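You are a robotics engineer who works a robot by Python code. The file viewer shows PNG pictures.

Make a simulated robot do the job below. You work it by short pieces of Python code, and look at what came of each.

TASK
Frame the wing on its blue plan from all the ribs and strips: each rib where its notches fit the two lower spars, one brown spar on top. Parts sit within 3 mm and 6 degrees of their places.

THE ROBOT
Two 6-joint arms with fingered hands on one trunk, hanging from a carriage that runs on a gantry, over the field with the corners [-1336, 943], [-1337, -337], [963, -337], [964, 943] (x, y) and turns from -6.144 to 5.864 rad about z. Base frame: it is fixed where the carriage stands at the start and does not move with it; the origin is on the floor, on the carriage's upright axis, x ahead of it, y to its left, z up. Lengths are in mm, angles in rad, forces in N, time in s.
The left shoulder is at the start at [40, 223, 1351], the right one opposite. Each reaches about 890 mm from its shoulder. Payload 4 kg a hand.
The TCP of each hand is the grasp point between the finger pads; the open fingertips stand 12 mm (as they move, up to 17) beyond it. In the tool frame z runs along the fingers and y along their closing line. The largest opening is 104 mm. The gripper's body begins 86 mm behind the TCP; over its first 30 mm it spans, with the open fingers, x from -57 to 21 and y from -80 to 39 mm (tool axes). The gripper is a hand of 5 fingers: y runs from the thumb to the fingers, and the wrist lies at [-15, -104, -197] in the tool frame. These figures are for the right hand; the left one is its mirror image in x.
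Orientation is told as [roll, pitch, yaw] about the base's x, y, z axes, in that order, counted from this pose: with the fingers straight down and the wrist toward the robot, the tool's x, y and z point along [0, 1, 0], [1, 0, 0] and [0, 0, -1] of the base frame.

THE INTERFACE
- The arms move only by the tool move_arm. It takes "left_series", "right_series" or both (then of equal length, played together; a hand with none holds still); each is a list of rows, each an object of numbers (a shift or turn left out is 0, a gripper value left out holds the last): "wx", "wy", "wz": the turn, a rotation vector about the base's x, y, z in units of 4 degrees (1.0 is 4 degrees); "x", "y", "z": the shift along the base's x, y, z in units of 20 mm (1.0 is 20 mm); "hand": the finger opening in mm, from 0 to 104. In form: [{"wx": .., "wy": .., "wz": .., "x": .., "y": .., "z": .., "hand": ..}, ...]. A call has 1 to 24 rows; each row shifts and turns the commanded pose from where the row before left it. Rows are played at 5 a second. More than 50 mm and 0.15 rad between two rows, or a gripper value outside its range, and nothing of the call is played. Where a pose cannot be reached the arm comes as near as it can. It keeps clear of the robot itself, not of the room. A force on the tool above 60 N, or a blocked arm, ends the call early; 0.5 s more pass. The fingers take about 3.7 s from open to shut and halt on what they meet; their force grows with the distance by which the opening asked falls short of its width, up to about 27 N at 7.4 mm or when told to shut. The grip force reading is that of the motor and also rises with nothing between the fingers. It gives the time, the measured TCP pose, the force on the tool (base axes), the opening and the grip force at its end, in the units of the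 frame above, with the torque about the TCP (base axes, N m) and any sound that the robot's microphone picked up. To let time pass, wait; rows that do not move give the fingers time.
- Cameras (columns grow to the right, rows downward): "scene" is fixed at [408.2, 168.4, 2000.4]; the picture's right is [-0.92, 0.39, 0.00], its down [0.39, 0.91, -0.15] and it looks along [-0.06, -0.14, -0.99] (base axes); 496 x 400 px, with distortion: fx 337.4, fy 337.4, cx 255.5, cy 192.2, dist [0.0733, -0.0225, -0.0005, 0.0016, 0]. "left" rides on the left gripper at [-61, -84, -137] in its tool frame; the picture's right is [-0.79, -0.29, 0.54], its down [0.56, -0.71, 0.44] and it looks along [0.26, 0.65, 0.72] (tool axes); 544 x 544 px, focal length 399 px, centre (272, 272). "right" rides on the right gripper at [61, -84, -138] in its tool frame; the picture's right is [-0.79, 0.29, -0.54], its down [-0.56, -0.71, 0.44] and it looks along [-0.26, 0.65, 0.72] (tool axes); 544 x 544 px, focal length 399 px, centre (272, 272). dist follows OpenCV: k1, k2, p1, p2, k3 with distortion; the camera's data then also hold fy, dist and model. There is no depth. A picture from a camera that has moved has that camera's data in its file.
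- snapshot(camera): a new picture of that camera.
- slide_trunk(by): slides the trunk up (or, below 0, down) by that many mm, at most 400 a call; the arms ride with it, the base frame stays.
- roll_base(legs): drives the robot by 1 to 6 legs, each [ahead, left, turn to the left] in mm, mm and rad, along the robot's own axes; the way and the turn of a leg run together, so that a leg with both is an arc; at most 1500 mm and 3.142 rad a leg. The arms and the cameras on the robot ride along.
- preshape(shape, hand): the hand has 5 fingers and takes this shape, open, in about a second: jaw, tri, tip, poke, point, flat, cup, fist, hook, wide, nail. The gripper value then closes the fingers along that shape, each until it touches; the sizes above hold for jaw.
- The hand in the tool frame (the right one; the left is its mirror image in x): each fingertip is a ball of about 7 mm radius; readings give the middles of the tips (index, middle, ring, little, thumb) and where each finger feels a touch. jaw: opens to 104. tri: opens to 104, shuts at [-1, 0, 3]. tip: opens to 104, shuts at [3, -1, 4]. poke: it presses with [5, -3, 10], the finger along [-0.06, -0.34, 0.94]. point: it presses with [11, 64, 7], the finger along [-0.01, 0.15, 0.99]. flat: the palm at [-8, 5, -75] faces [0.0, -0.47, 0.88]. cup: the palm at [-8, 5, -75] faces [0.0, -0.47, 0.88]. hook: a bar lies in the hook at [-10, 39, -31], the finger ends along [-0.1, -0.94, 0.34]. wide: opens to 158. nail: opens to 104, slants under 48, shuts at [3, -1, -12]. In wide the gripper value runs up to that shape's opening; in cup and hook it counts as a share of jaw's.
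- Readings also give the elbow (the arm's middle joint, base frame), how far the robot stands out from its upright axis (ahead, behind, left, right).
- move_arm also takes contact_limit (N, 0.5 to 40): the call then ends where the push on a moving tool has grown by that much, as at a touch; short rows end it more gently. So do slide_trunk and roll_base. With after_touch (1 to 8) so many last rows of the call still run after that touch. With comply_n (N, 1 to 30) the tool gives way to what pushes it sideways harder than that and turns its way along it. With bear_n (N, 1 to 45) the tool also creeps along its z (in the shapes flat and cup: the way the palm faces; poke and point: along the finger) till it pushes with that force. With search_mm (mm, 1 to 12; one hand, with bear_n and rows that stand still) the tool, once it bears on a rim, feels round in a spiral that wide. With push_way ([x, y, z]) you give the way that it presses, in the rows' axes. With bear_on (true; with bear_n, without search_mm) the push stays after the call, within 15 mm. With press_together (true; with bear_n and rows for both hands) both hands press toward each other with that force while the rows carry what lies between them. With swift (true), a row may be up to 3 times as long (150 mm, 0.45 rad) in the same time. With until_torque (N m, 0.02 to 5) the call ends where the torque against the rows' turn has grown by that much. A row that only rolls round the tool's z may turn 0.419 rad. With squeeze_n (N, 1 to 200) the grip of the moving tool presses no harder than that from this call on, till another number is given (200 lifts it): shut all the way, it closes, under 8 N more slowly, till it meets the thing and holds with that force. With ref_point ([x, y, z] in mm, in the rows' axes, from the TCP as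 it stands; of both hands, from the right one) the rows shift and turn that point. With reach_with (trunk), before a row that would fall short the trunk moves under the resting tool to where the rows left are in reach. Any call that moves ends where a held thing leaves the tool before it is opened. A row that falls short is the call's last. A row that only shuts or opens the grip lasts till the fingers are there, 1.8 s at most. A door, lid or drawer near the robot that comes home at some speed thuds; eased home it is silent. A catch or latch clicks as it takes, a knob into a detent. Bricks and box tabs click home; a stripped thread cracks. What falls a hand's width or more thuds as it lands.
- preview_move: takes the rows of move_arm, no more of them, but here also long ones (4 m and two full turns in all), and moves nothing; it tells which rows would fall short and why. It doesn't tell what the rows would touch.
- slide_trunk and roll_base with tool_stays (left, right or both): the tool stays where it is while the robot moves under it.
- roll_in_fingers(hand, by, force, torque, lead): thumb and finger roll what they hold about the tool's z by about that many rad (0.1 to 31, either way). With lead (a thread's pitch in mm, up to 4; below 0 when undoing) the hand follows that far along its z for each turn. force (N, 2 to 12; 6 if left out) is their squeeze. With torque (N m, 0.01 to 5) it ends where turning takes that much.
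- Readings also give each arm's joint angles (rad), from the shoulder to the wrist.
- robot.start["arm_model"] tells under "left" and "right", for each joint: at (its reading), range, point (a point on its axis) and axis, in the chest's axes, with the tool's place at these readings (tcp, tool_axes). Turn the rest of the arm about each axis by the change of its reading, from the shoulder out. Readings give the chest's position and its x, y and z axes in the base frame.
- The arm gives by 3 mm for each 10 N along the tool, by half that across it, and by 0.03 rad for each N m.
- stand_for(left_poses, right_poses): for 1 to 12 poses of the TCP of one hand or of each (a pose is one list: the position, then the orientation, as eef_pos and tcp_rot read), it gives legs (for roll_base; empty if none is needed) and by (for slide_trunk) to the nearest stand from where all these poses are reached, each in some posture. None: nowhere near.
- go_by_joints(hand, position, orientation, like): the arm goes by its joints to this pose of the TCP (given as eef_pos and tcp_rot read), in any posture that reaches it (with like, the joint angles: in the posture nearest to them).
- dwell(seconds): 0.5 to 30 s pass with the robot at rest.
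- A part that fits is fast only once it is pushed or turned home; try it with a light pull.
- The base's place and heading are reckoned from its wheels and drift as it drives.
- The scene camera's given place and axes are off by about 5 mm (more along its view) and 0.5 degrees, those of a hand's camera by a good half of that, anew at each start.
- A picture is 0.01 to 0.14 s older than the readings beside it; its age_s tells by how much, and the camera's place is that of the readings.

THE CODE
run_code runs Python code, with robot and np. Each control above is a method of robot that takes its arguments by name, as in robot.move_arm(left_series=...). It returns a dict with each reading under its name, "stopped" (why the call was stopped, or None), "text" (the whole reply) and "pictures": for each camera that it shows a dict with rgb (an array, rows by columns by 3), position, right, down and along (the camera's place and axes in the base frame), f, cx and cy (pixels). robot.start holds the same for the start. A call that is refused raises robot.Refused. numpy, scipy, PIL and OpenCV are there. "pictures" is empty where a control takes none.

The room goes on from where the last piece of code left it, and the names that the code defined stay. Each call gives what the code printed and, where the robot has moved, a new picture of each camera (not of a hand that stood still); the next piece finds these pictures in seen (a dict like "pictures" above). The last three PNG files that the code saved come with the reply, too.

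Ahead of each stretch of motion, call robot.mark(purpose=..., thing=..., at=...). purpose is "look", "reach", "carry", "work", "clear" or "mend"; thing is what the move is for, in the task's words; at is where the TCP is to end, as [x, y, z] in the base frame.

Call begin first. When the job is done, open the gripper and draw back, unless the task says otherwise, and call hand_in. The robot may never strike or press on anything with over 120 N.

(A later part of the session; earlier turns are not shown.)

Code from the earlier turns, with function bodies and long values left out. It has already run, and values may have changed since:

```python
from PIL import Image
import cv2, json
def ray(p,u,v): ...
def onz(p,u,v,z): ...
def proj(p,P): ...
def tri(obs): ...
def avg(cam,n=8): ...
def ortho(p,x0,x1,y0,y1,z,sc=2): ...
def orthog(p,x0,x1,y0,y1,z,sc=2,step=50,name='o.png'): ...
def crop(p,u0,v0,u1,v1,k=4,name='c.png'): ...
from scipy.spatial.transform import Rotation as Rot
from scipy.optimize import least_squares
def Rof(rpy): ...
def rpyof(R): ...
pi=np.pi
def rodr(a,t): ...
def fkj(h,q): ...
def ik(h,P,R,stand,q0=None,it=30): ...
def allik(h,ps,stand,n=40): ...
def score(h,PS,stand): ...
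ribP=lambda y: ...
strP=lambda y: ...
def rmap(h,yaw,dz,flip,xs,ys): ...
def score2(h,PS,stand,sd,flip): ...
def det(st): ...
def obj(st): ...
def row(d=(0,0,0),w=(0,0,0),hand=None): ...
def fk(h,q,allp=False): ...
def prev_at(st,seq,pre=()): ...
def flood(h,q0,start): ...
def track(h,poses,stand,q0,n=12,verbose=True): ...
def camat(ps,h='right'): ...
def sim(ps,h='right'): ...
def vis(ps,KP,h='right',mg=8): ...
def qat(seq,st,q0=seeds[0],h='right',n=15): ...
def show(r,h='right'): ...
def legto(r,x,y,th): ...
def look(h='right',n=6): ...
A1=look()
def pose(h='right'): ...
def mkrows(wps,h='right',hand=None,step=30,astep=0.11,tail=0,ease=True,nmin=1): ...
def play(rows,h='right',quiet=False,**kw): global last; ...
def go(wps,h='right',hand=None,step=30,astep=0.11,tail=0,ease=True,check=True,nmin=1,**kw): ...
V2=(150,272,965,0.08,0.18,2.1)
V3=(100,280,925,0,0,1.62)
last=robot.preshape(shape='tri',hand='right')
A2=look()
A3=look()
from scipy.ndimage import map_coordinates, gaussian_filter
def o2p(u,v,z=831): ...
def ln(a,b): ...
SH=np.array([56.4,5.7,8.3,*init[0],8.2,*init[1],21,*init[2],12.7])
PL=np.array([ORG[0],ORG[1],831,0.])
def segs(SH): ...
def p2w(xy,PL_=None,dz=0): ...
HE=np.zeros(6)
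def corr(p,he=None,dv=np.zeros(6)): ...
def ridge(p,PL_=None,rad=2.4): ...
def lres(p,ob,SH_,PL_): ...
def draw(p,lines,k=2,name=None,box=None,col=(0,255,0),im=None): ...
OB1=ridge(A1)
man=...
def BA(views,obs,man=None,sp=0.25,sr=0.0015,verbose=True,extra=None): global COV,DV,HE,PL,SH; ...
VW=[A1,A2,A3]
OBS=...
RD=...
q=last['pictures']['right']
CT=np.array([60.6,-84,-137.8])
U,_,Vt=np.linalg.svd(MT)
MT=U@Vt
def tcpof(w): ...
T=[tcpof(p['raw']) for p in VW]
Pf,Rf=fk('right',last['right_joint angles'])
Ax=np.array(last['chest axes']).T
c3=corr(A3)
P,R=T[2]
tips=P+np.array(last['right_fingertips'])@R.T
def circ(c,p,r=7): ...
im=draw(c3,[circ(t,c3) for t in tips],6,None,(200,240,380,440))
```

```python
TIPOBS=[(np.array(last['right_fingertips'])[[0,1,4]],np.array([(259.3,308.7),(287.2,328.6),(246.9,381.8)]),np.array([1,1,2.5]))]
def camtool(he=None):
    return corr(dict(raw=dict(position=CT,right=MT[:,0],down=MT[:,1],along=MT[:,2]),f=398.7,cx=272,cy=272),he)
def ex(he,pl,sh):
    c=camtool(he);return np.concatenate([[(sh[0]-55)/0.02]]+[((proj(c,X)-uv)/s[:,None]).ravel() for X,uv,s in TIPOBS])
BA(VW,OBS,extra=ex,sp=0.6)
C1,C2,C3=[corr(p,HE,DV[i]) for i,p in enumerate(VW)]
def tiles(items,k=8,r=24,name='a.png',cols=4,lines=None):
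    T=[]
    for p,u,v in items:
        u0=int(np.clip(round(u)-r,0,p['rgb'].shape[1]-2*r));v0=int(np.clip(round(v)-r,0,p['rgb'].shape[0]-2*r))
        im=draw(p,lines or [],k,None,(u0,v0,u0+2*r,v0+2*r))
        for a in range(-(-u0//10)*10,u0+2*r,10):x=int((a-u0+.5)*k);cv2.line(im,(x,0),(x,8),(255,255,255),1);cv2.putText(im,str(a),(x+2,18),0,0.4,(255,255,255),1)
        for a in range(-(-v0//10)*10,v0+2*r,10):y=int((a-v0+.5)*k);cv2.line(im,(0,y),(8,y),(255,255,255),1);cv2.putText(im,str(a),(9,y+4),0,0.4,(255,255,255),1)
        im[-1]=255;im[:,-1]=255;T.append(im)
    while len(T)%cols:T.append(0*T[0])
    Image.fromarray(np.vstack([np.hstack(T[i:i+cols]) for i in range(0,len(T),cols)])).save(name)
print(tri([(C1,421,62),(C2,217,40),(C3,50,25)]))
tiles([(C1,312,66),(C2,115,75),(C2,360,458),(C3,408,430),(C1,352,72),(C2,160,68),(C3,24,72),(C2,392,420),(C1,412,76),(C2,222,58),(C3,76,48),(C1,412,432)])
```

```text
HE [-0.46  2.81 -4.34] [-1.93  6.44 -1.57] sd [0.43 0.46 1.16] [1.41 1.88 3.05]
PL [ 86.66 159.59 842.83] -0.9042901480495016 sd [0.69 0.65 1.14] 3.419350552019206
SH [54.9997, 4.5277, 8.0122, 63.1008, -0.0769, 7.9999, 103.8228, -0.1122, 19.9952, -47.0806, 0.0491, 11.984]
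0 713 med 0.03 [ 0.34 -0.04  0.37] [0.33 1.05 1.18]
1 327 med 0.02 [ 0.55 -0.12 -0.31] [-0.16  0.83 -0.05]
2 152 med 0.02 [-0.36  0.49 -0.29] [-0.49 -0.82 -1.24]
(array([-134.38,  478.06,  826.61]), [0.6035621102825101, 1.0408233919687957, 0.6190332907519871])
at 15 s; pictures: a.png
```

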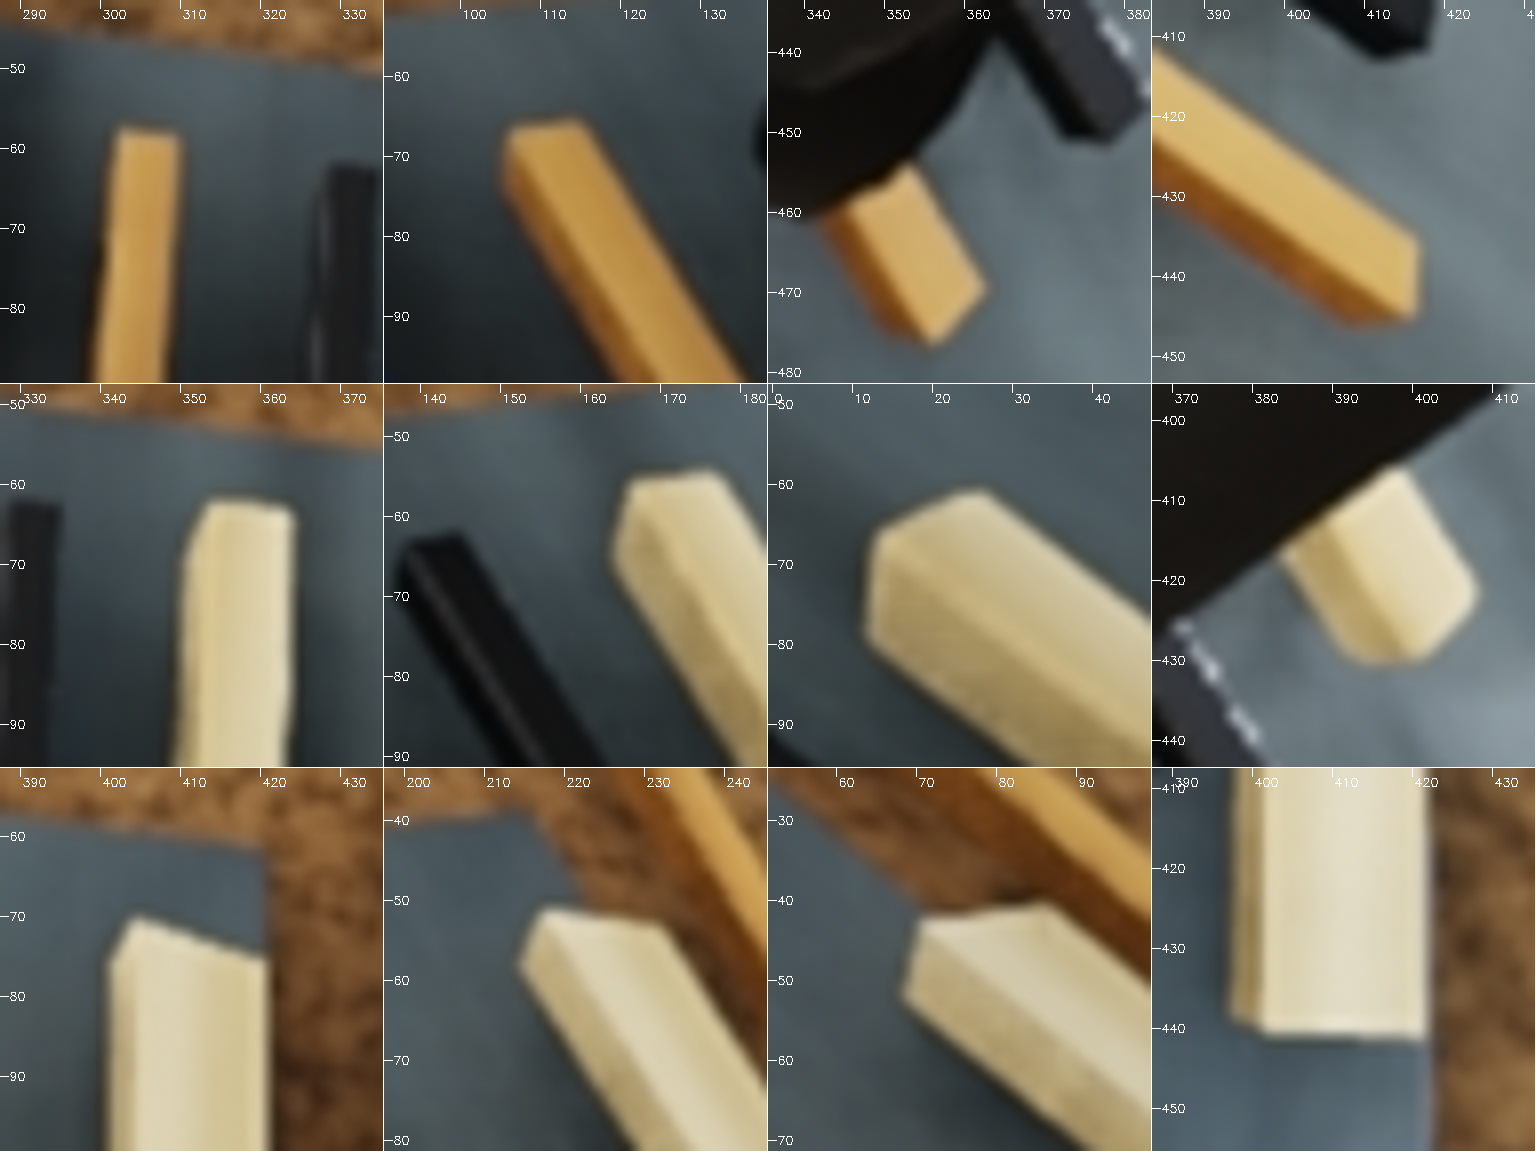

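```python
def T3(n,*o):
    X,e=tri(o);print(n,X,np.array(e));return X
T3('br -x near',(C1,302.4,57.5),(C2,106.1,66.4));T3('br -x far',(C1,309.9,58.25),(C2,115.25,65.5))
T3('br +x near',(C2,356.1,476.9),(C3,416.6,445.4));T3('br +x far',(C2,362.9,469.75),(C3,417,435.6));T3('br +x bot',(C2,350.1,475),(C3,408.25,446.6))
T3('bl near',(C1,328.6,61.9),(C2,138.1,63.1));T3('bl far',(C1,335.1,62.4),(C2,145.4,61.9))
T3('LE near',(C1,353.75,62),(C2,166.25,55.5),(C3,13.25,65.5));T3('LE far',(C1,364.1,63.25),(C2,177.25,54.25),(C3,26,60.4));T3('LE bot',(C1,350.75,68.25),(C2,163.9,65.75),(C3,11.6,79.5))
T3('TE near',(C1,404.1,69.9),(C2,217.4,51),(C3,70.5,42.25));T3('TE far',(C1,421,75.75),(C2,232.4,53.1),(C3,86.5,40.25));T3('TE bot',(C1,401.1,75.75),(C2,214.4,58.1),(C3,68.25,51.6))
T3('mat',(C1,420.75,61.5),(C2,215.75,38.5))
a=orthog(C1,-125,-45,85,300,PL[2],6,10,'a.png');b=orthog(C1,225,305,85,300,PL[2],6,10,'a.png');c=orthog(C2,-125,-45,85,300,PL[2],6,10,'a.png')
Image.fromarray(np.hstack([a,b,c])).save('a.png')
tiles([(C1,255,56),(C2,42,82),(C1,445,42),(C2,220,14),(C1,134,258),(C2,78,432),(C3,78,530),(C1,294,120),(C2,140,148),(C3,42,206),(C1,272,348),(C3,425,490)],name='b.png')
```

```text
br -x near [-99.09 336.24 850.1 ] [0. 0.]
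br -x far [-99.71 344.47 849.37] [0.23 0.23]
br +x near [279.45 336.54 848.88] [0.2 0.2]
br +x far [280.12 345.06 847.88] [0.07 0.07]
br +x bot [278.92 336.62 841.33] [0.1 0.1]
bl near [-99.57 365.33 848.22] [0.12 0.12]
bl far [-100.01  372.5   848.07] [0.04 0.04]
LE near [-99.46 391.93 852.74] [0.2  0.17 0.14]
LE far [-99.77 403.41 852.16] [0.04 0.12 0.15]
LE bot [-98.96 391.13 842.62] [0.66 0.58 0.12]
TE near [-99.84 448.77 849.84] [0.09 0.24 0.15]
TE far [-100.55  470.39  843.58] [0.12 0.19 0.13]
TE bot [-100.04  448.88  841.  ] [0.23 0.11 0.34]
mat [-134.19  476.89  828.23] [0.02 0.02]
at 15 s; pictures: a.png, b.png
```

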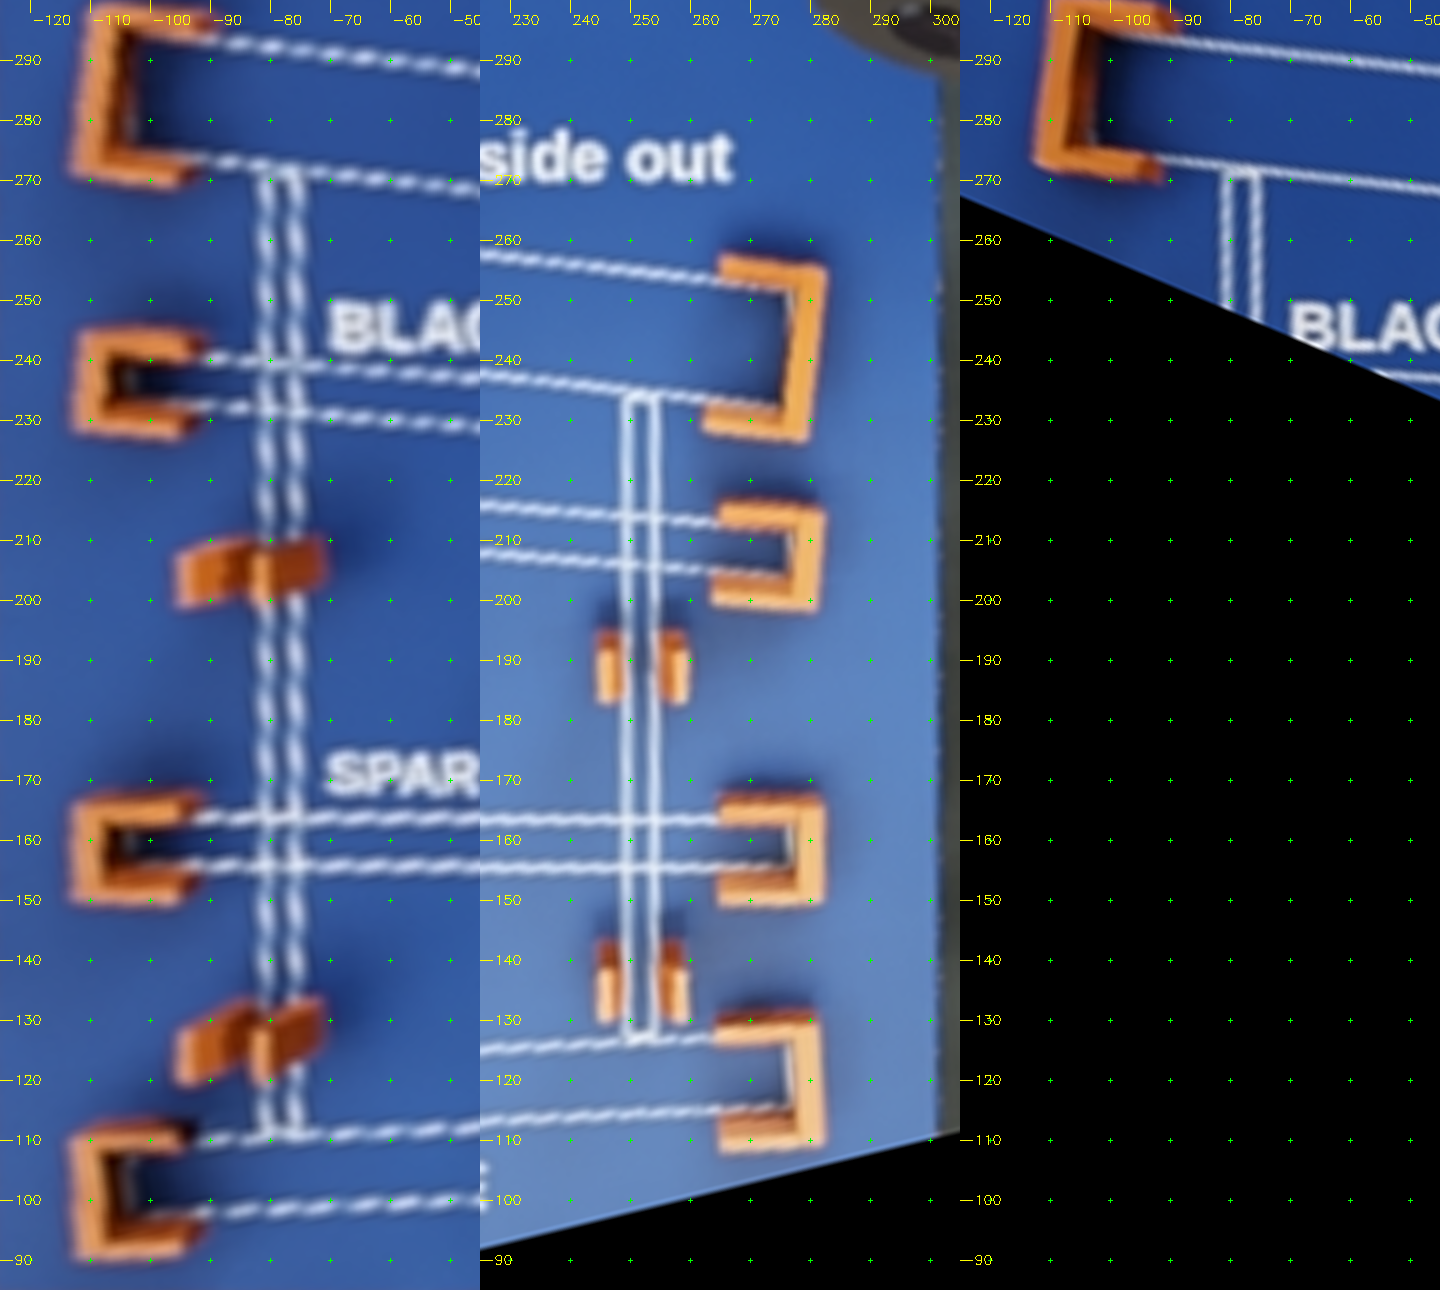

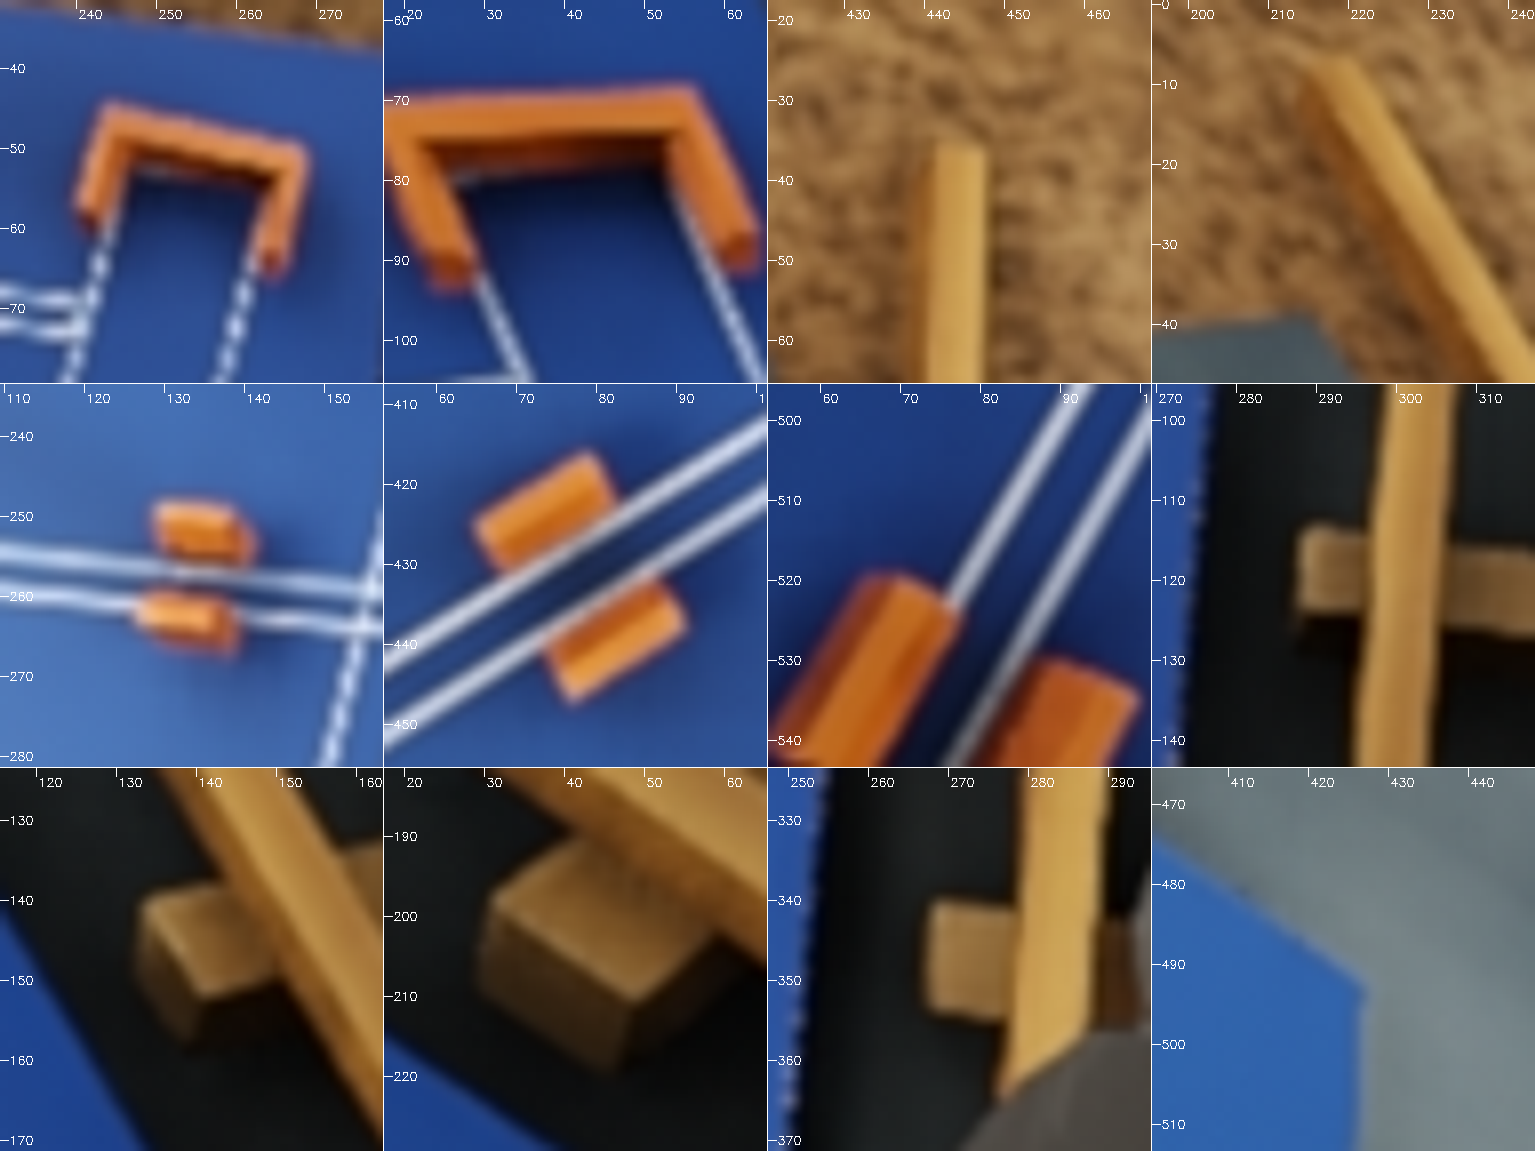

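```python
T3('holder',(C1,269,50),(C2,56.25,68.25));T3('holder',(C1,266.75,62.75),(C2,64.1,86.9));T3('clip',(C1,138,248.4),(C2,79.25,416.1));T3('clip',(C1,128.9,247.9),(C2,64.5,424.9))
T3('tsp near',(C1,441.5,35.1),(C2,214.6,6.75));T3('tsp far',(C1,447.75,36.1),(C2,220.5,6.4))
def Mof(c):return np.stack([c['right'],c['down'],c['along']],1)
def toolof(c):
    ct=camtool();R=Mof(c)@Mof(ct).T;return c['position']-R@ct['position'],R
CUR={}
def pose(h='right'):
    if CUR.get(h) and CUR[h][0] is last: return CUR[h][1].copy(),CUR[h][2].copy()
    return np.array(last[h+'_eef_pos'],float),Rof(last[h+'_tcp_rot'])
LOG=[]
def fitview(p):
    dv=np.zeros(6);ob=np.zeros((0,3))
    for it in range(2):
        ob=ridge(corr(p,HE,dv))
        if len(ob)<6:break
        def f(x):
            e=lres(corr(p,HE,x),ob,SH,PL)/0.2;return np.r_[x[:3]/0.7,x[3:]/0.0015,e/np.sqrt(1+e*e/4)**.75]
        dv=least_squares(f,dv,x_scale=[1,1,1,.002,.002,.002]).x
    c=corr(p,HE,dv);c['ob']=ob;c['dv']=dv;return c
def locate(verbose=True,n=4):
    c=fitview(look(n=n));P,R=toolof(c);CUR['right']=(last,P,R);c['P']=P;c['R']=R;c['r']={k:v for k,v in last.items() if k!='pictures'};LOG.append(c)
    if verbose:print('view',len(LOG)-1,'n',len(c['ob']),'dv',c['dv'][:3],c['dv'][3:]*1e3,'TCP',P,rpyof(R).round(4).tolist(),'cmd-',CMD[0]-P,Rot.from_matrix(CMD[1]@R.T).as_rotvec()*1e3)
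    return c
P,R=toolof(C3);CMD=[P.copy(),R.copy()]
def show(r,h='right'):
    print('t',r['clock'],'stop',r['stopped'],'P',r[h+'_eef_pos'],r[h+'_tcp_rot'],'F',r[h+'_contact_force'],'T',r[h+'_torque'],'open',r[h+'_opening'],'grip',r[h+'_finger_force'])
    ex=[l for l in r['text'].split('\n') if l.split(':')[0] not in robot.start and 'joints allow' not in l]
    if ex:print('   ',ex)
def play(rows,h='right',quiet=False,**kw):
    global last
    last=robot.move_arm(**{h+'_series':rows},**kw)
    if h=='right':
        for q in rows:
            CMD[0]=CMD[0]+20*np.array([q['x'],q['y'],q['z']]);CMD[1]=Rot.from_rotvec(np.radians(4)*np.array([q['wx'],q['wy'],q['wz']])).as_matrix()@CMD[1]
    if not quiet:show(last,h)
    return last
def box(c,dims,rpy=(0,0,0),R=None):
    R=Rot.from_euler('xyz',rpy).as_matrix() if R is None else R;h=np.array(dims)/2;out=[]
    for a in range(3):
        for s1 in(-1,1):
            for s2 in(-1,1):
                p=np.zeros((2,3));p[:,a]=[-h[a],h[a]];p[:,(a+1)%3]=s1*h[(a+1)%3];p[:,(a+2)%3]=s2*h[(a+2)%3];out.append(p@R.T+c)
    return out
c=locate()
go((90,340.5,872,0,-0.06,pi/2),hand=17)
c=locate();print(last['right_fingertips'])
draw(c,box((90,340.5,845),(380,8,8))+box((90,369,845),(380,8,8))+[p2w(s) for s in segs(SH)],2,'a.png');
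```

```text
holder [-105.37  299.48  847.87] [0. 0.]
holder [-90.89 298.43 844.91] [0.35 0.35]
clip [134.31 200.24 855.79] [0.15 0.15]
clip [134.34 191.84 854.77] [0.02 0.02]
tsp near [-177.48  503.38  826.28] [0.21 0.21]
tsp far [-176.8   510.87  826.79] [0.12 0.12]
view 0 n 159 dv [-0.4   0.51 -0.31] [-0.37 -0.63 -1.27] TCP [101.22 281.98 924.91] [0.0024, -0.0034, 1.617] cmd- [ 0.01  0.01 -0.  ] [-0.19  0.11 -0.  ]
t 16.0 stop None P [87.5, 340.4, 871.8] [-0.002, -0.054, 1.569] F [-1.1, -0.6, -0.1] T [0.01, -0.02, 0.01] open 16.5 grip 0.0
view 1 n 17 dv [ 0.27  0.1  -1.48] [-0.07 -0.47 -0.74] TCP [ 87.88 340.12 871.31] [-0.0036, -0.0522, 1.5687] cmd- [2.13 0.39 0.69] [7.59 3.74 2.32]
[[6.7, 16.3, 4.4], [-9.8, 16.0, 3.5], [-26.1, -7.7, -54.6], [-41.7, -9.5, -61.8], [0.0, -15.8, 3.1]]
at 16 s; pictures: scene, right, a.png
```

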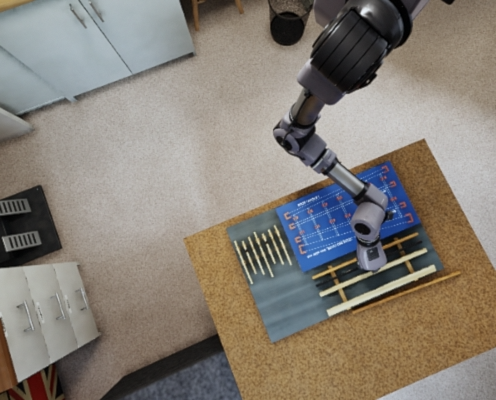

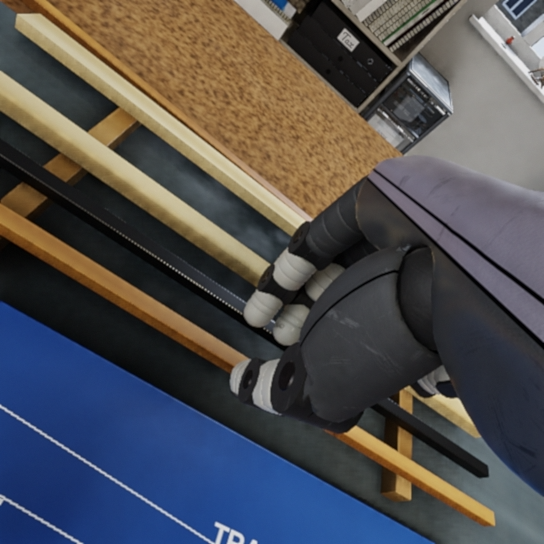

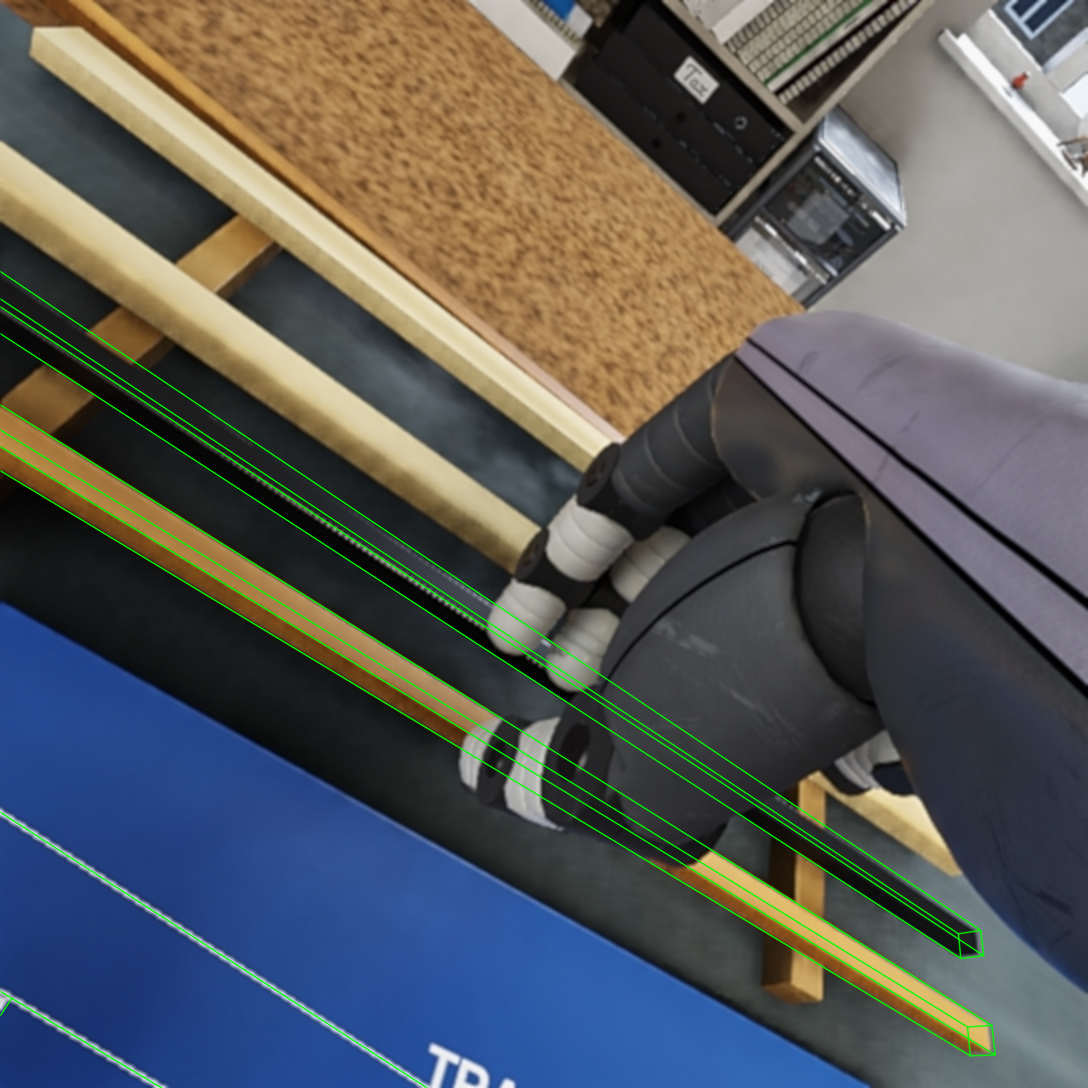

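```python
go([(99,339.8,860,0,-0.06,pi/2),(100,339.8,849.8,0,-0.06,pi/2)],step=8,contact_limit=5)
c=locate();
draw(c,box((90,340.5,845),(380,8,8))+box((90,369,845),(380,8,8))+[p2w(s) for s in segs(SH)],2,'a.png');
```

```text
t 17.6 stop None P [100.7, 340.7, 849.9] [0.002, -0.068, 1.569] F [0.2, 0.7, 1.2] T [0.0, 0.01, 0.03] open 16.5 grip 0.1
view 2 n 19 dv [ 0.06  0.18 -0.9 ] [ 0.19 -0.5  -0.86] TCP [101.73 340.16 850.23] [0.0007, -0.0669, 1.5684] cmd- [0.4  0.03 0.26] [0.72 3.   4.64]
at 18 s; pictures: scene, right, a.png
```

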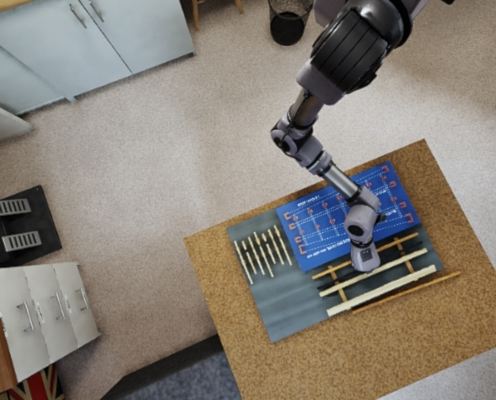

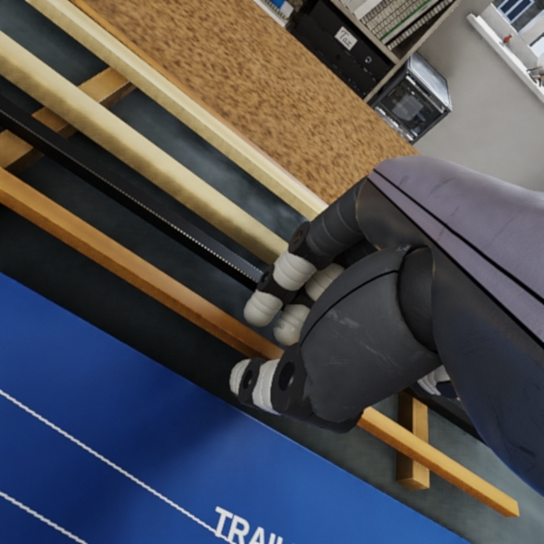

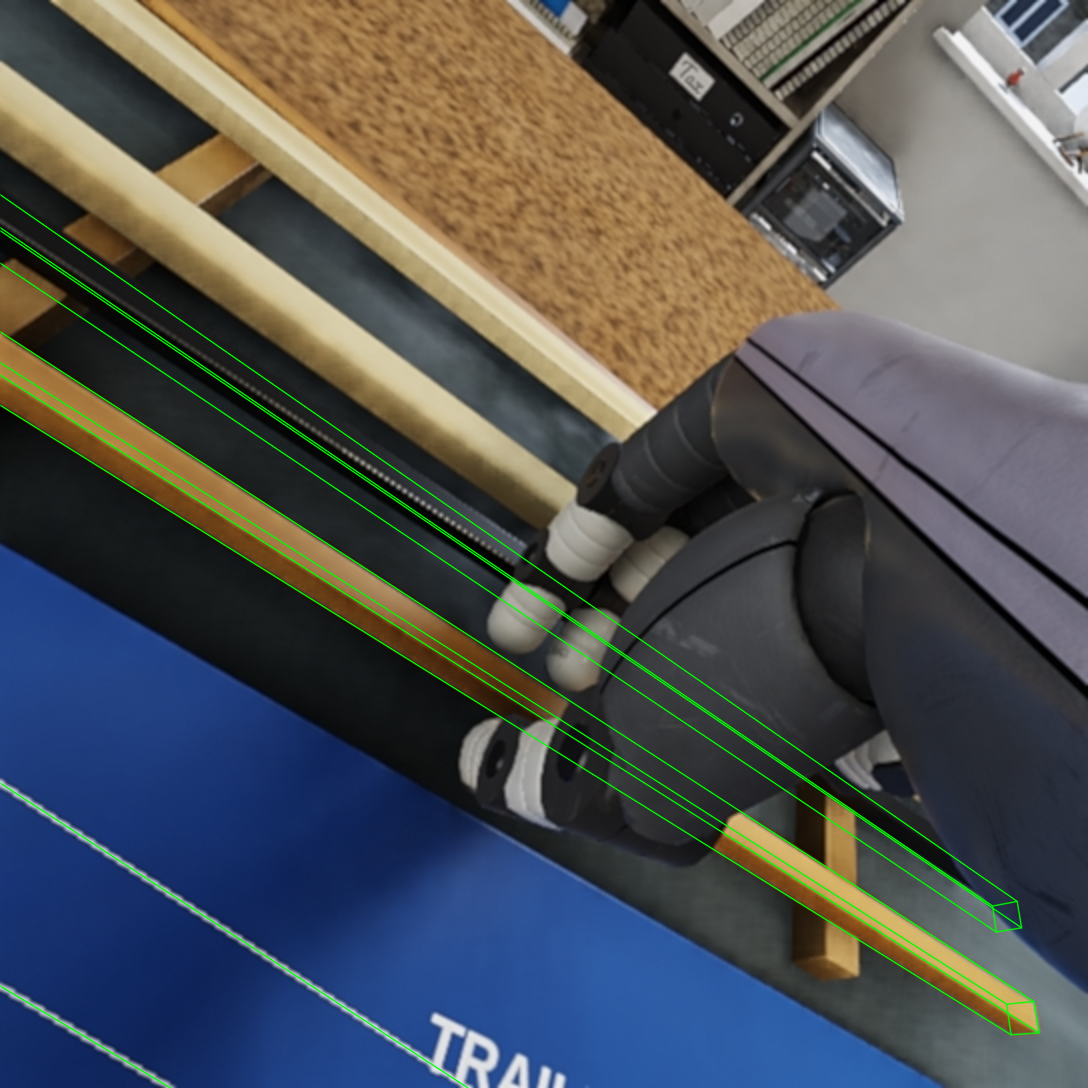

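```python
HM=np.array([(560,190),(420,150),(383,155),(297,217),(258,268),(236,305),(230,345),(224,392),(253,420),(340,442),(367,427),(410,395),(453,404),(477,447),(560,520)],np.float32)
HMASK=np.zeros((544,544),np.uint8);cv2.fillPoly(HMASK,[HM.astype(np.int32)],1)
def edgepts(p,a,b,rad=4,step=5,thr=6,mask=True,along=2.):
    rgb=p['rgb'].astype(float);a=np.array(a);b=np.array(b);L=np.linalg.norm(b-a);d=(b-a)/L;out=[]
    ts=np.arange(step/2+1,L-2,step) if L>14 else np.array([.35,.5,.65])*L
    for t in ts:
        X=a+d*t
        if (X-p['position'])@p['along']<20:continue
        uv=proj(p,[X,X+d]);c=uv[0];tt=uv[1]-uv[0];sc=np.linalg.norm(tt);tt/=sc;n=np.array([-tt[1],tt[0]])
        o=np.arange(-rad-1,rad+1.01,.25);al=np.linspace(-1,1,5)*sc*min(along,L/8)
        G=(c+o[:,None,None]*n+al[None,:,None]*tt).reshape(-1,2)
        if G.min()<0 or G.max()>543:continue
        if mask and HMASK[G[:,1].round().astype(int),G[:,0].round().astype(int)].any():continue
        pr=np.stack([map_coordinates(rgb[...,k],[G[:,1],G[:,0]],order=1).reshape(len(o),5).mean(1) for k in range(3)],1)
        g=np.linalg.norm(pr[4:]-pr[:-4],axis=1);oo=o[2:-2];k=(g*np.exp(-.5*(oo/rad)**2)).argmax()
        while 0<k<len(g)-1 and max(g[k-1],g[k+1])>g[k]:k+=1 if g[k+1]>g[k-1] else -1
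        if g[k]<thr or k<2 or k>len(g)-3:continue
        s=slice(max(0,k-6),k+7);w=np.clip(g[s]-.5*g[k],0,None);out.append(c+n*(w*oo[s]).sum()/w.sum())
    return np.array(out).reshape(-1,2)
def eres(p,a,b,uv):
    n=np.cross(a-p['position'],b-p['position'])@Mof(p);n/=np.linalg.norm(n[:2])
    return n[0]*(uv[:,0]-p['cx'])+n[1]*(uv[:,1]-p['cy'])+n[2]*p['f']
def fitedges(views,model,x0,sig,rads=(6,3,2),verbose=True,thr=6,mask=True):
    x0=np.array(x0,float);x=x0.copy();sig=np.array(sig,float)
    for rad in rads:
        ob=[[edgepts(p,a,b,rad,thr=thr,mask=mask) for a,b in model(x,p)] for p in views]
        def f(x,raw=False):
            R=[[eres(p,a,b,uv) for (a,b),uv in zip(model(x,p),o)] for p,o in zip(views,ob)]
            if raw:return R
            e=np.concatenate([k for r in R for k in r])/0.4
            return np.r_[(x-x0)/sig,np.sign(e)*np.sqrt(2*np.log1p(e*e/2))]
        x=least_squares(f,x,x_scale=sig).x
    if verbose:
        for r in f(x,True):print('  edges',[(len(k),round(float(np.median(k)),2),round(float(np.std(k)),2)) for k in r if len(k)])
    return x
def sparedges(R,c,W=8,H=8,L=380):
    # c: middle of the strip; far top, near bottom, near top, and both ends' top edges
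    h=L/2;w=W/2;t=H/2
    E=[((-h,w,t),(h,w,t)),((-h,-w,-t),(h,-w,-t)),((h,-w,t),(h,w,t)),((h,-w,-t),(h,-w,t)),((-h,-w,t),(-h,w,t))]
    return [np.array(e)@R.T+c for e in E]
def sparmodel(x,p=None):return sparedges(Rot.from_euler('xyz',x[3:6]).as_matrix(),x[:3],x[6],x[6])
x=fitedges([LOG[-1]],sparmodel,[90,340.5,845,0,0,0,8],[3,3,.01,1e-4,1e-5,.02,.5]);print('before',x[:3],x[3:6]*1e3,x[6])
play([row(hand=0)],squeeze_n=10);print(last['right_fingertips'])
c=locate()
x=fitedges([c],sparmodel,x,[3,3,.01,1e-4,1e-5,.02,.5]);print('after',x[:3],x[3:6]*1e3,x[6])
draw(c,sparmodel(x),2,'a.png');
```

```text
edges [(40, -0.03, 0.14), (39, 0.03, 0.14), (3, 0.14, 0.01), (3, -0.21, 0.06)]
before [ 90.31 340.42 845.  ] [0.   0.   0.22] 7.707066567954057
t 19.1 stop None P [100.9, 340.6, 849.7] [0.001, -0.066, 1.57] F [-0.1, 0.3, 0.9] T [0.0, 0.02, -0.02] open 3.2 grip 9.9
    ['left_mean force: [-0.04, -0.12, -0.1]', 'right_mean force: [-0.1, -0.01, 0.46]', 'right_touch: [[5.9, 4.2, 3.5], [-9.3, 4.1, 2.9], -, -, [-0.5, -4.0, 3.1]]']
[[5.3, 9.1, 4.1], [-10.1, 8.9, 3.6], [-26.0, -7.9, -59.3], [-42.5, -8.9, -66.6], [-0.1, -9.5, 3.5]]
view 3 n 19 dv [ 0.09  0.11 -0.77] [ 0.26 -0.46 -0.85] TCP [101.96 340.12 850.03] [0.0008, -0.0663, 1.5682] cmd- [0.18 0.08 0.46] [1.26 2.94 4.83]
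  edges [(40, -0.03, 0.13), (41, 0.02, 0.13), (3, 0.11, 0.01), (3, -0.15, 0.12)]
after [ 90.86 341.03 845.  ] [  0.     0.   -10.78] 7.728436568796604
at 19 s; pictures: scene, right, a.png
```

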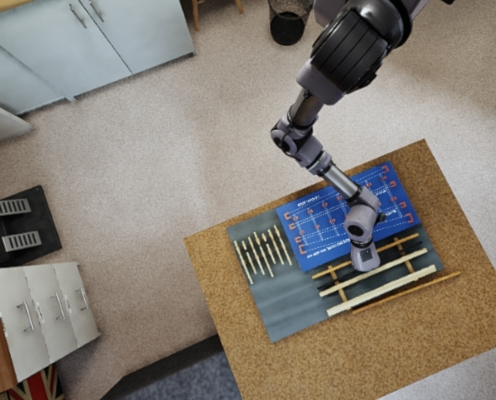

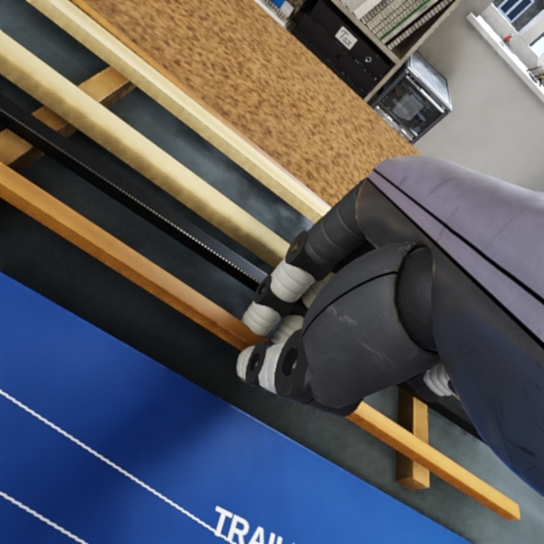

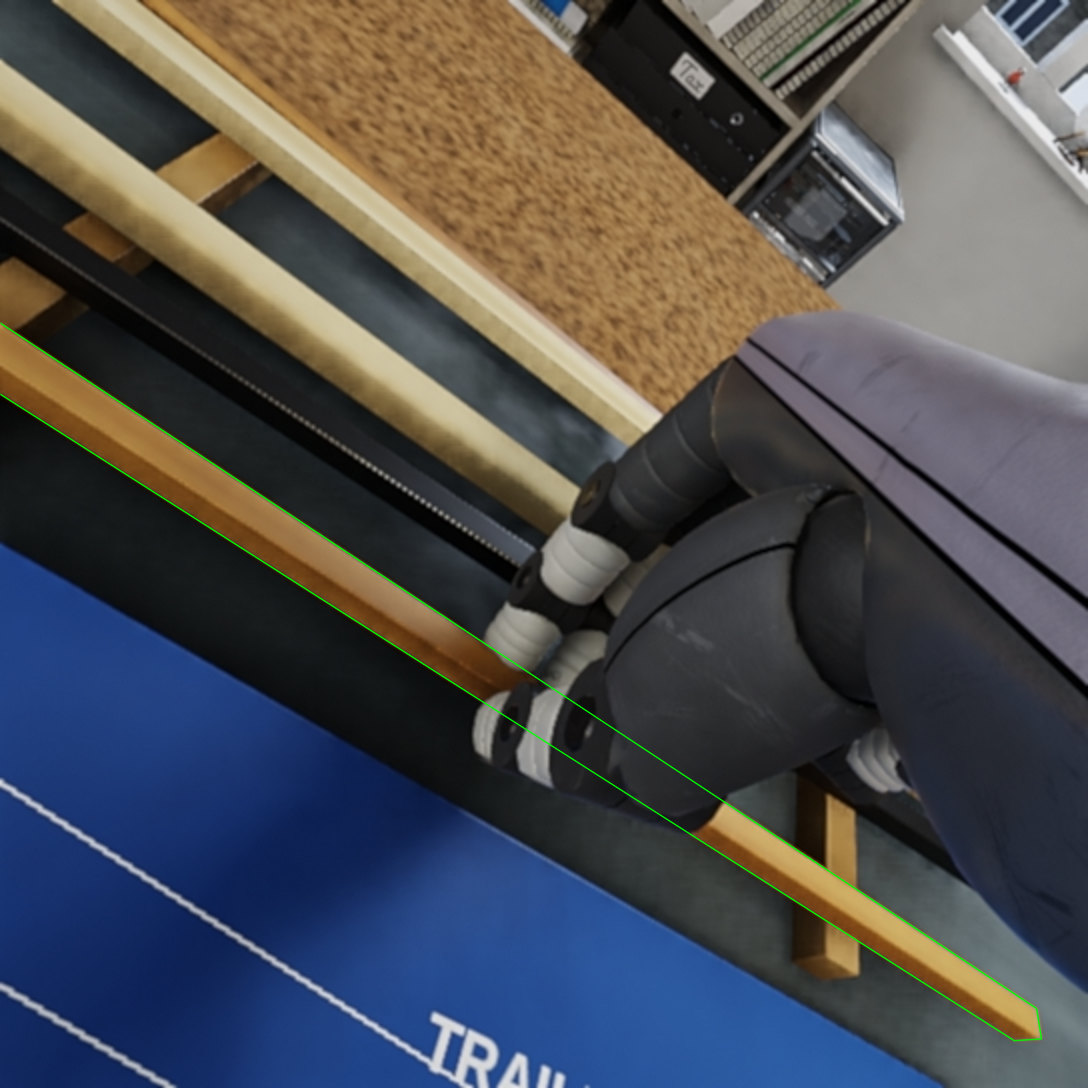

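```python
def sethold(c,Ro,po):
    global HOLD
    HOLD=(c['R'].T@Ro,c['R'].T@(po-c['P']))
def held(c): return c['R']@HOLD[0],c['P']+c['R']@HOLD[1]
def tcpfor(po,yaw,pitch=0,roll=0):
    R=Rot.from_euler('xyz',[roll,pitch,yaw]).as_matrix()@HOLD[0].T;return np.r_[np.array(po)-R@HOLD[1],rpyof(R)]
def heldx(c):
    Ro,po=held(c);return np.r_[po,Rot.from_matrix(Ro).as_euler('xyz')]
sethold(c,Rot.from_euler('xyz',x[3:6]).as_matrix(),x[:3]);print(HOLD[1])
ZP=PL[2];SP=np.array([PL[0],PL[1],ZP+4])
t=tcpfor(SP+[0,0,11],PL[3]);P,R=pose()
robot.mark(purpose='carry',thing='brown spar',at=tcpfor(SP+[0,0,2],PL[3])[:3].tolist())
go([P+[0,0,22]],step=9,ease=False,quiet=True)
go([P+[0,-25,38],np.r_[t[:3]+[0,22,26],t[3:]],np.r_[t[:3]+[0,0,15],t[3:]],t],step=22)
c=locate();x0=heldx(c);print('pred',x0[:3]-SP,x0[3:]*1e3)
x=fitedges([c],sparmodel,np.r_[x0,7.73],[3,3,.01,1e-4,1e-5,.02,.5]);print('seen',x[:3]-SP,x[3:6]*1e3,x[6])
draw(c,sparmodel(x)+[p2w(s) for s in segs(SH)],2,'a.png');
```

```text
[11.09  0.55  5.09]
t 22.8 stop None P [99.7, 155.9, 863.8] [0.0, -0.069, 1.584] F [-0.5, 0.2, -0.5] T [-0.01, -0.01, 0.01] open 2.3 grip 10.4
    ['right_touch: [[5.7, 4.0, 4.5], [-10.1, 4.2, 3.0], -, -, [0.3, -3.6, 2.5]]']
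view 4 n 356 dv [ 0.11  0.19 -0.59] [0.28 1.18 0.68] TCP [ 99.94 155.96 863.72] [-0.0012, -0.0717, 1.5845] cmd- [ 1.46  1.72 -0.26] [-2.83  4.71  0.85]
pred [ 2.18 -2.87 11.83] [ 5.38 -1.98  5.31]
  edges [(40, -0.05, 0.15), (40, -0.04, 0.3), (3, -0.18, 0.03), (3, 0.25, 0.02)]
seen [ 5.88 -3.02 11.83] [ 5.38 -1.98  5.01] 7.698381324877489
at 23 s; pictures: scene, right, a.png
```

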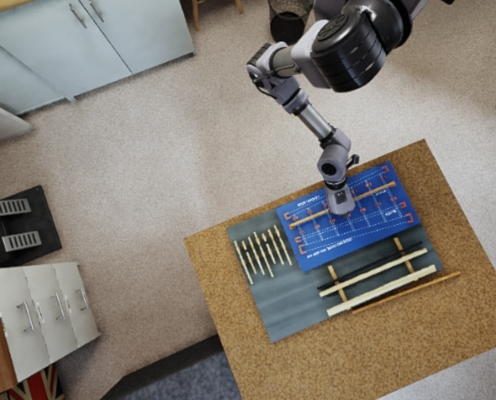

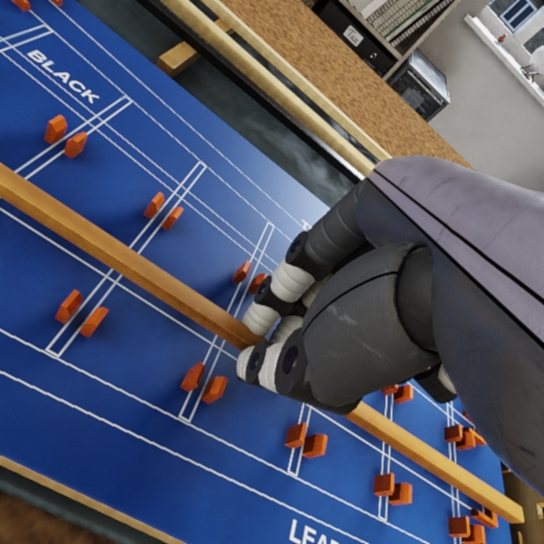

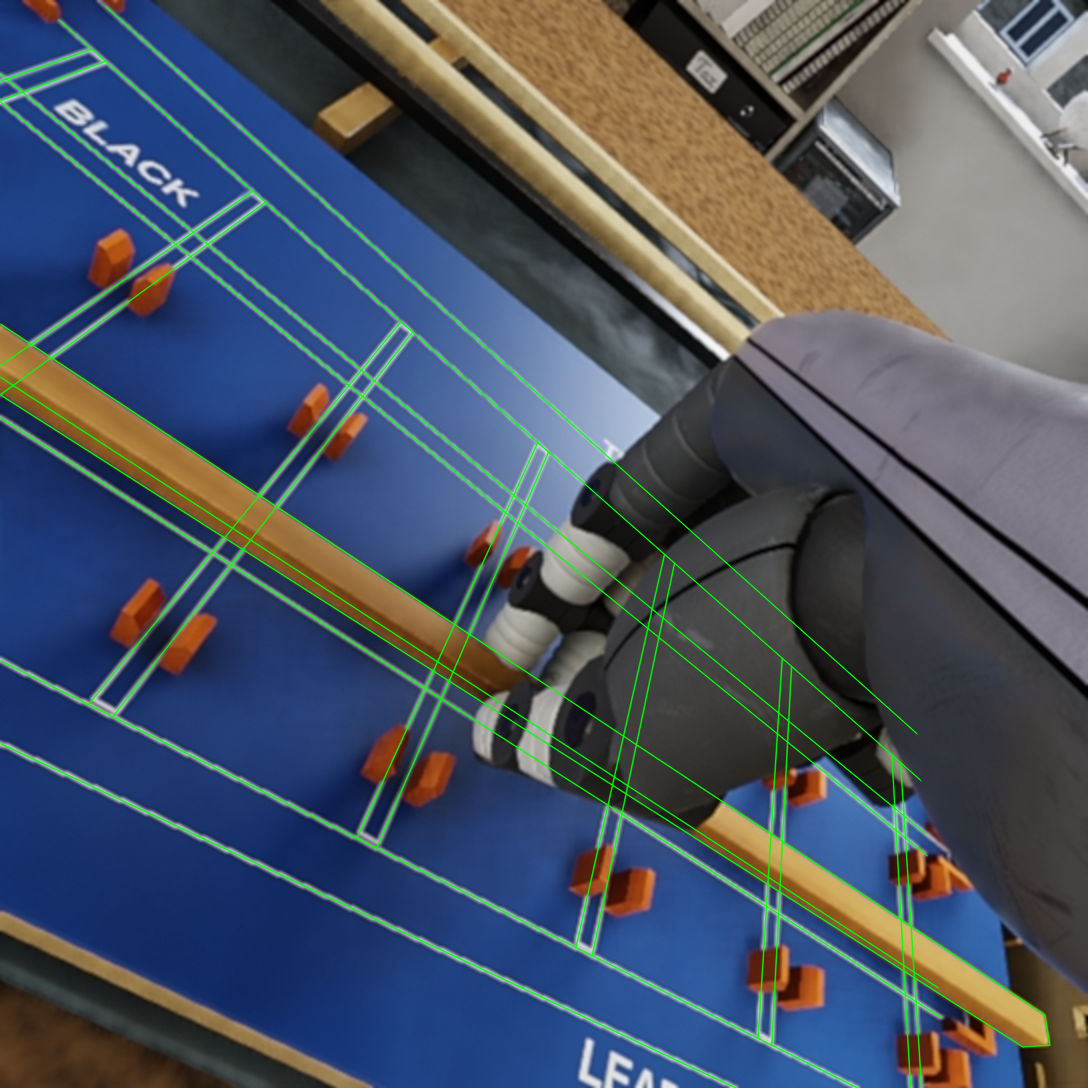

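```python
print(robot.snapshot(camera='right')['text'])
c=locate();x0=heldx(c)
x=fitedges([c],sparmodel,np.r_[x[:6],7.73],[3,3,.01,1e-4,1e-5,.02,.5]);print('seen',x[:3]-SP,x[3:6]*1e3,x[6])
tiles([(LOG[2],512,510),(LOG[3],512,510),(LOG[4],512,510),(LOG[5],512,510),(LOG[2],258,345),(LOG[3],258,345),(LOG[4],258,345),(LOG[5],258,345)],k=6,r=32)
S=avg('scene',8);orthog(S,-150,350,60,330,850,2.5,50,'b.png');
```

```text
taken
view 5 n 356 dv [ 0.11  0.19 -0.59] [0.29 1.18 0.69] TCP [ 99.94 155.96 863.72] [-0.0012, -0.0717, 1.5845] cmd- [ 1.46  1.72 -0.26] [-2.84  4.71  0.85]
  edges [(40, -0.05, 0.15), (40, -0.04, 0.3), (3, -0.2, 0.03), (3, 0.24, 0.02)]
seen [ 5.9  -3.02 11.83] [ 5.38 -1.98  5.02] 7.6975230102208085
at 23 s; pictures: a.png, b.png
```

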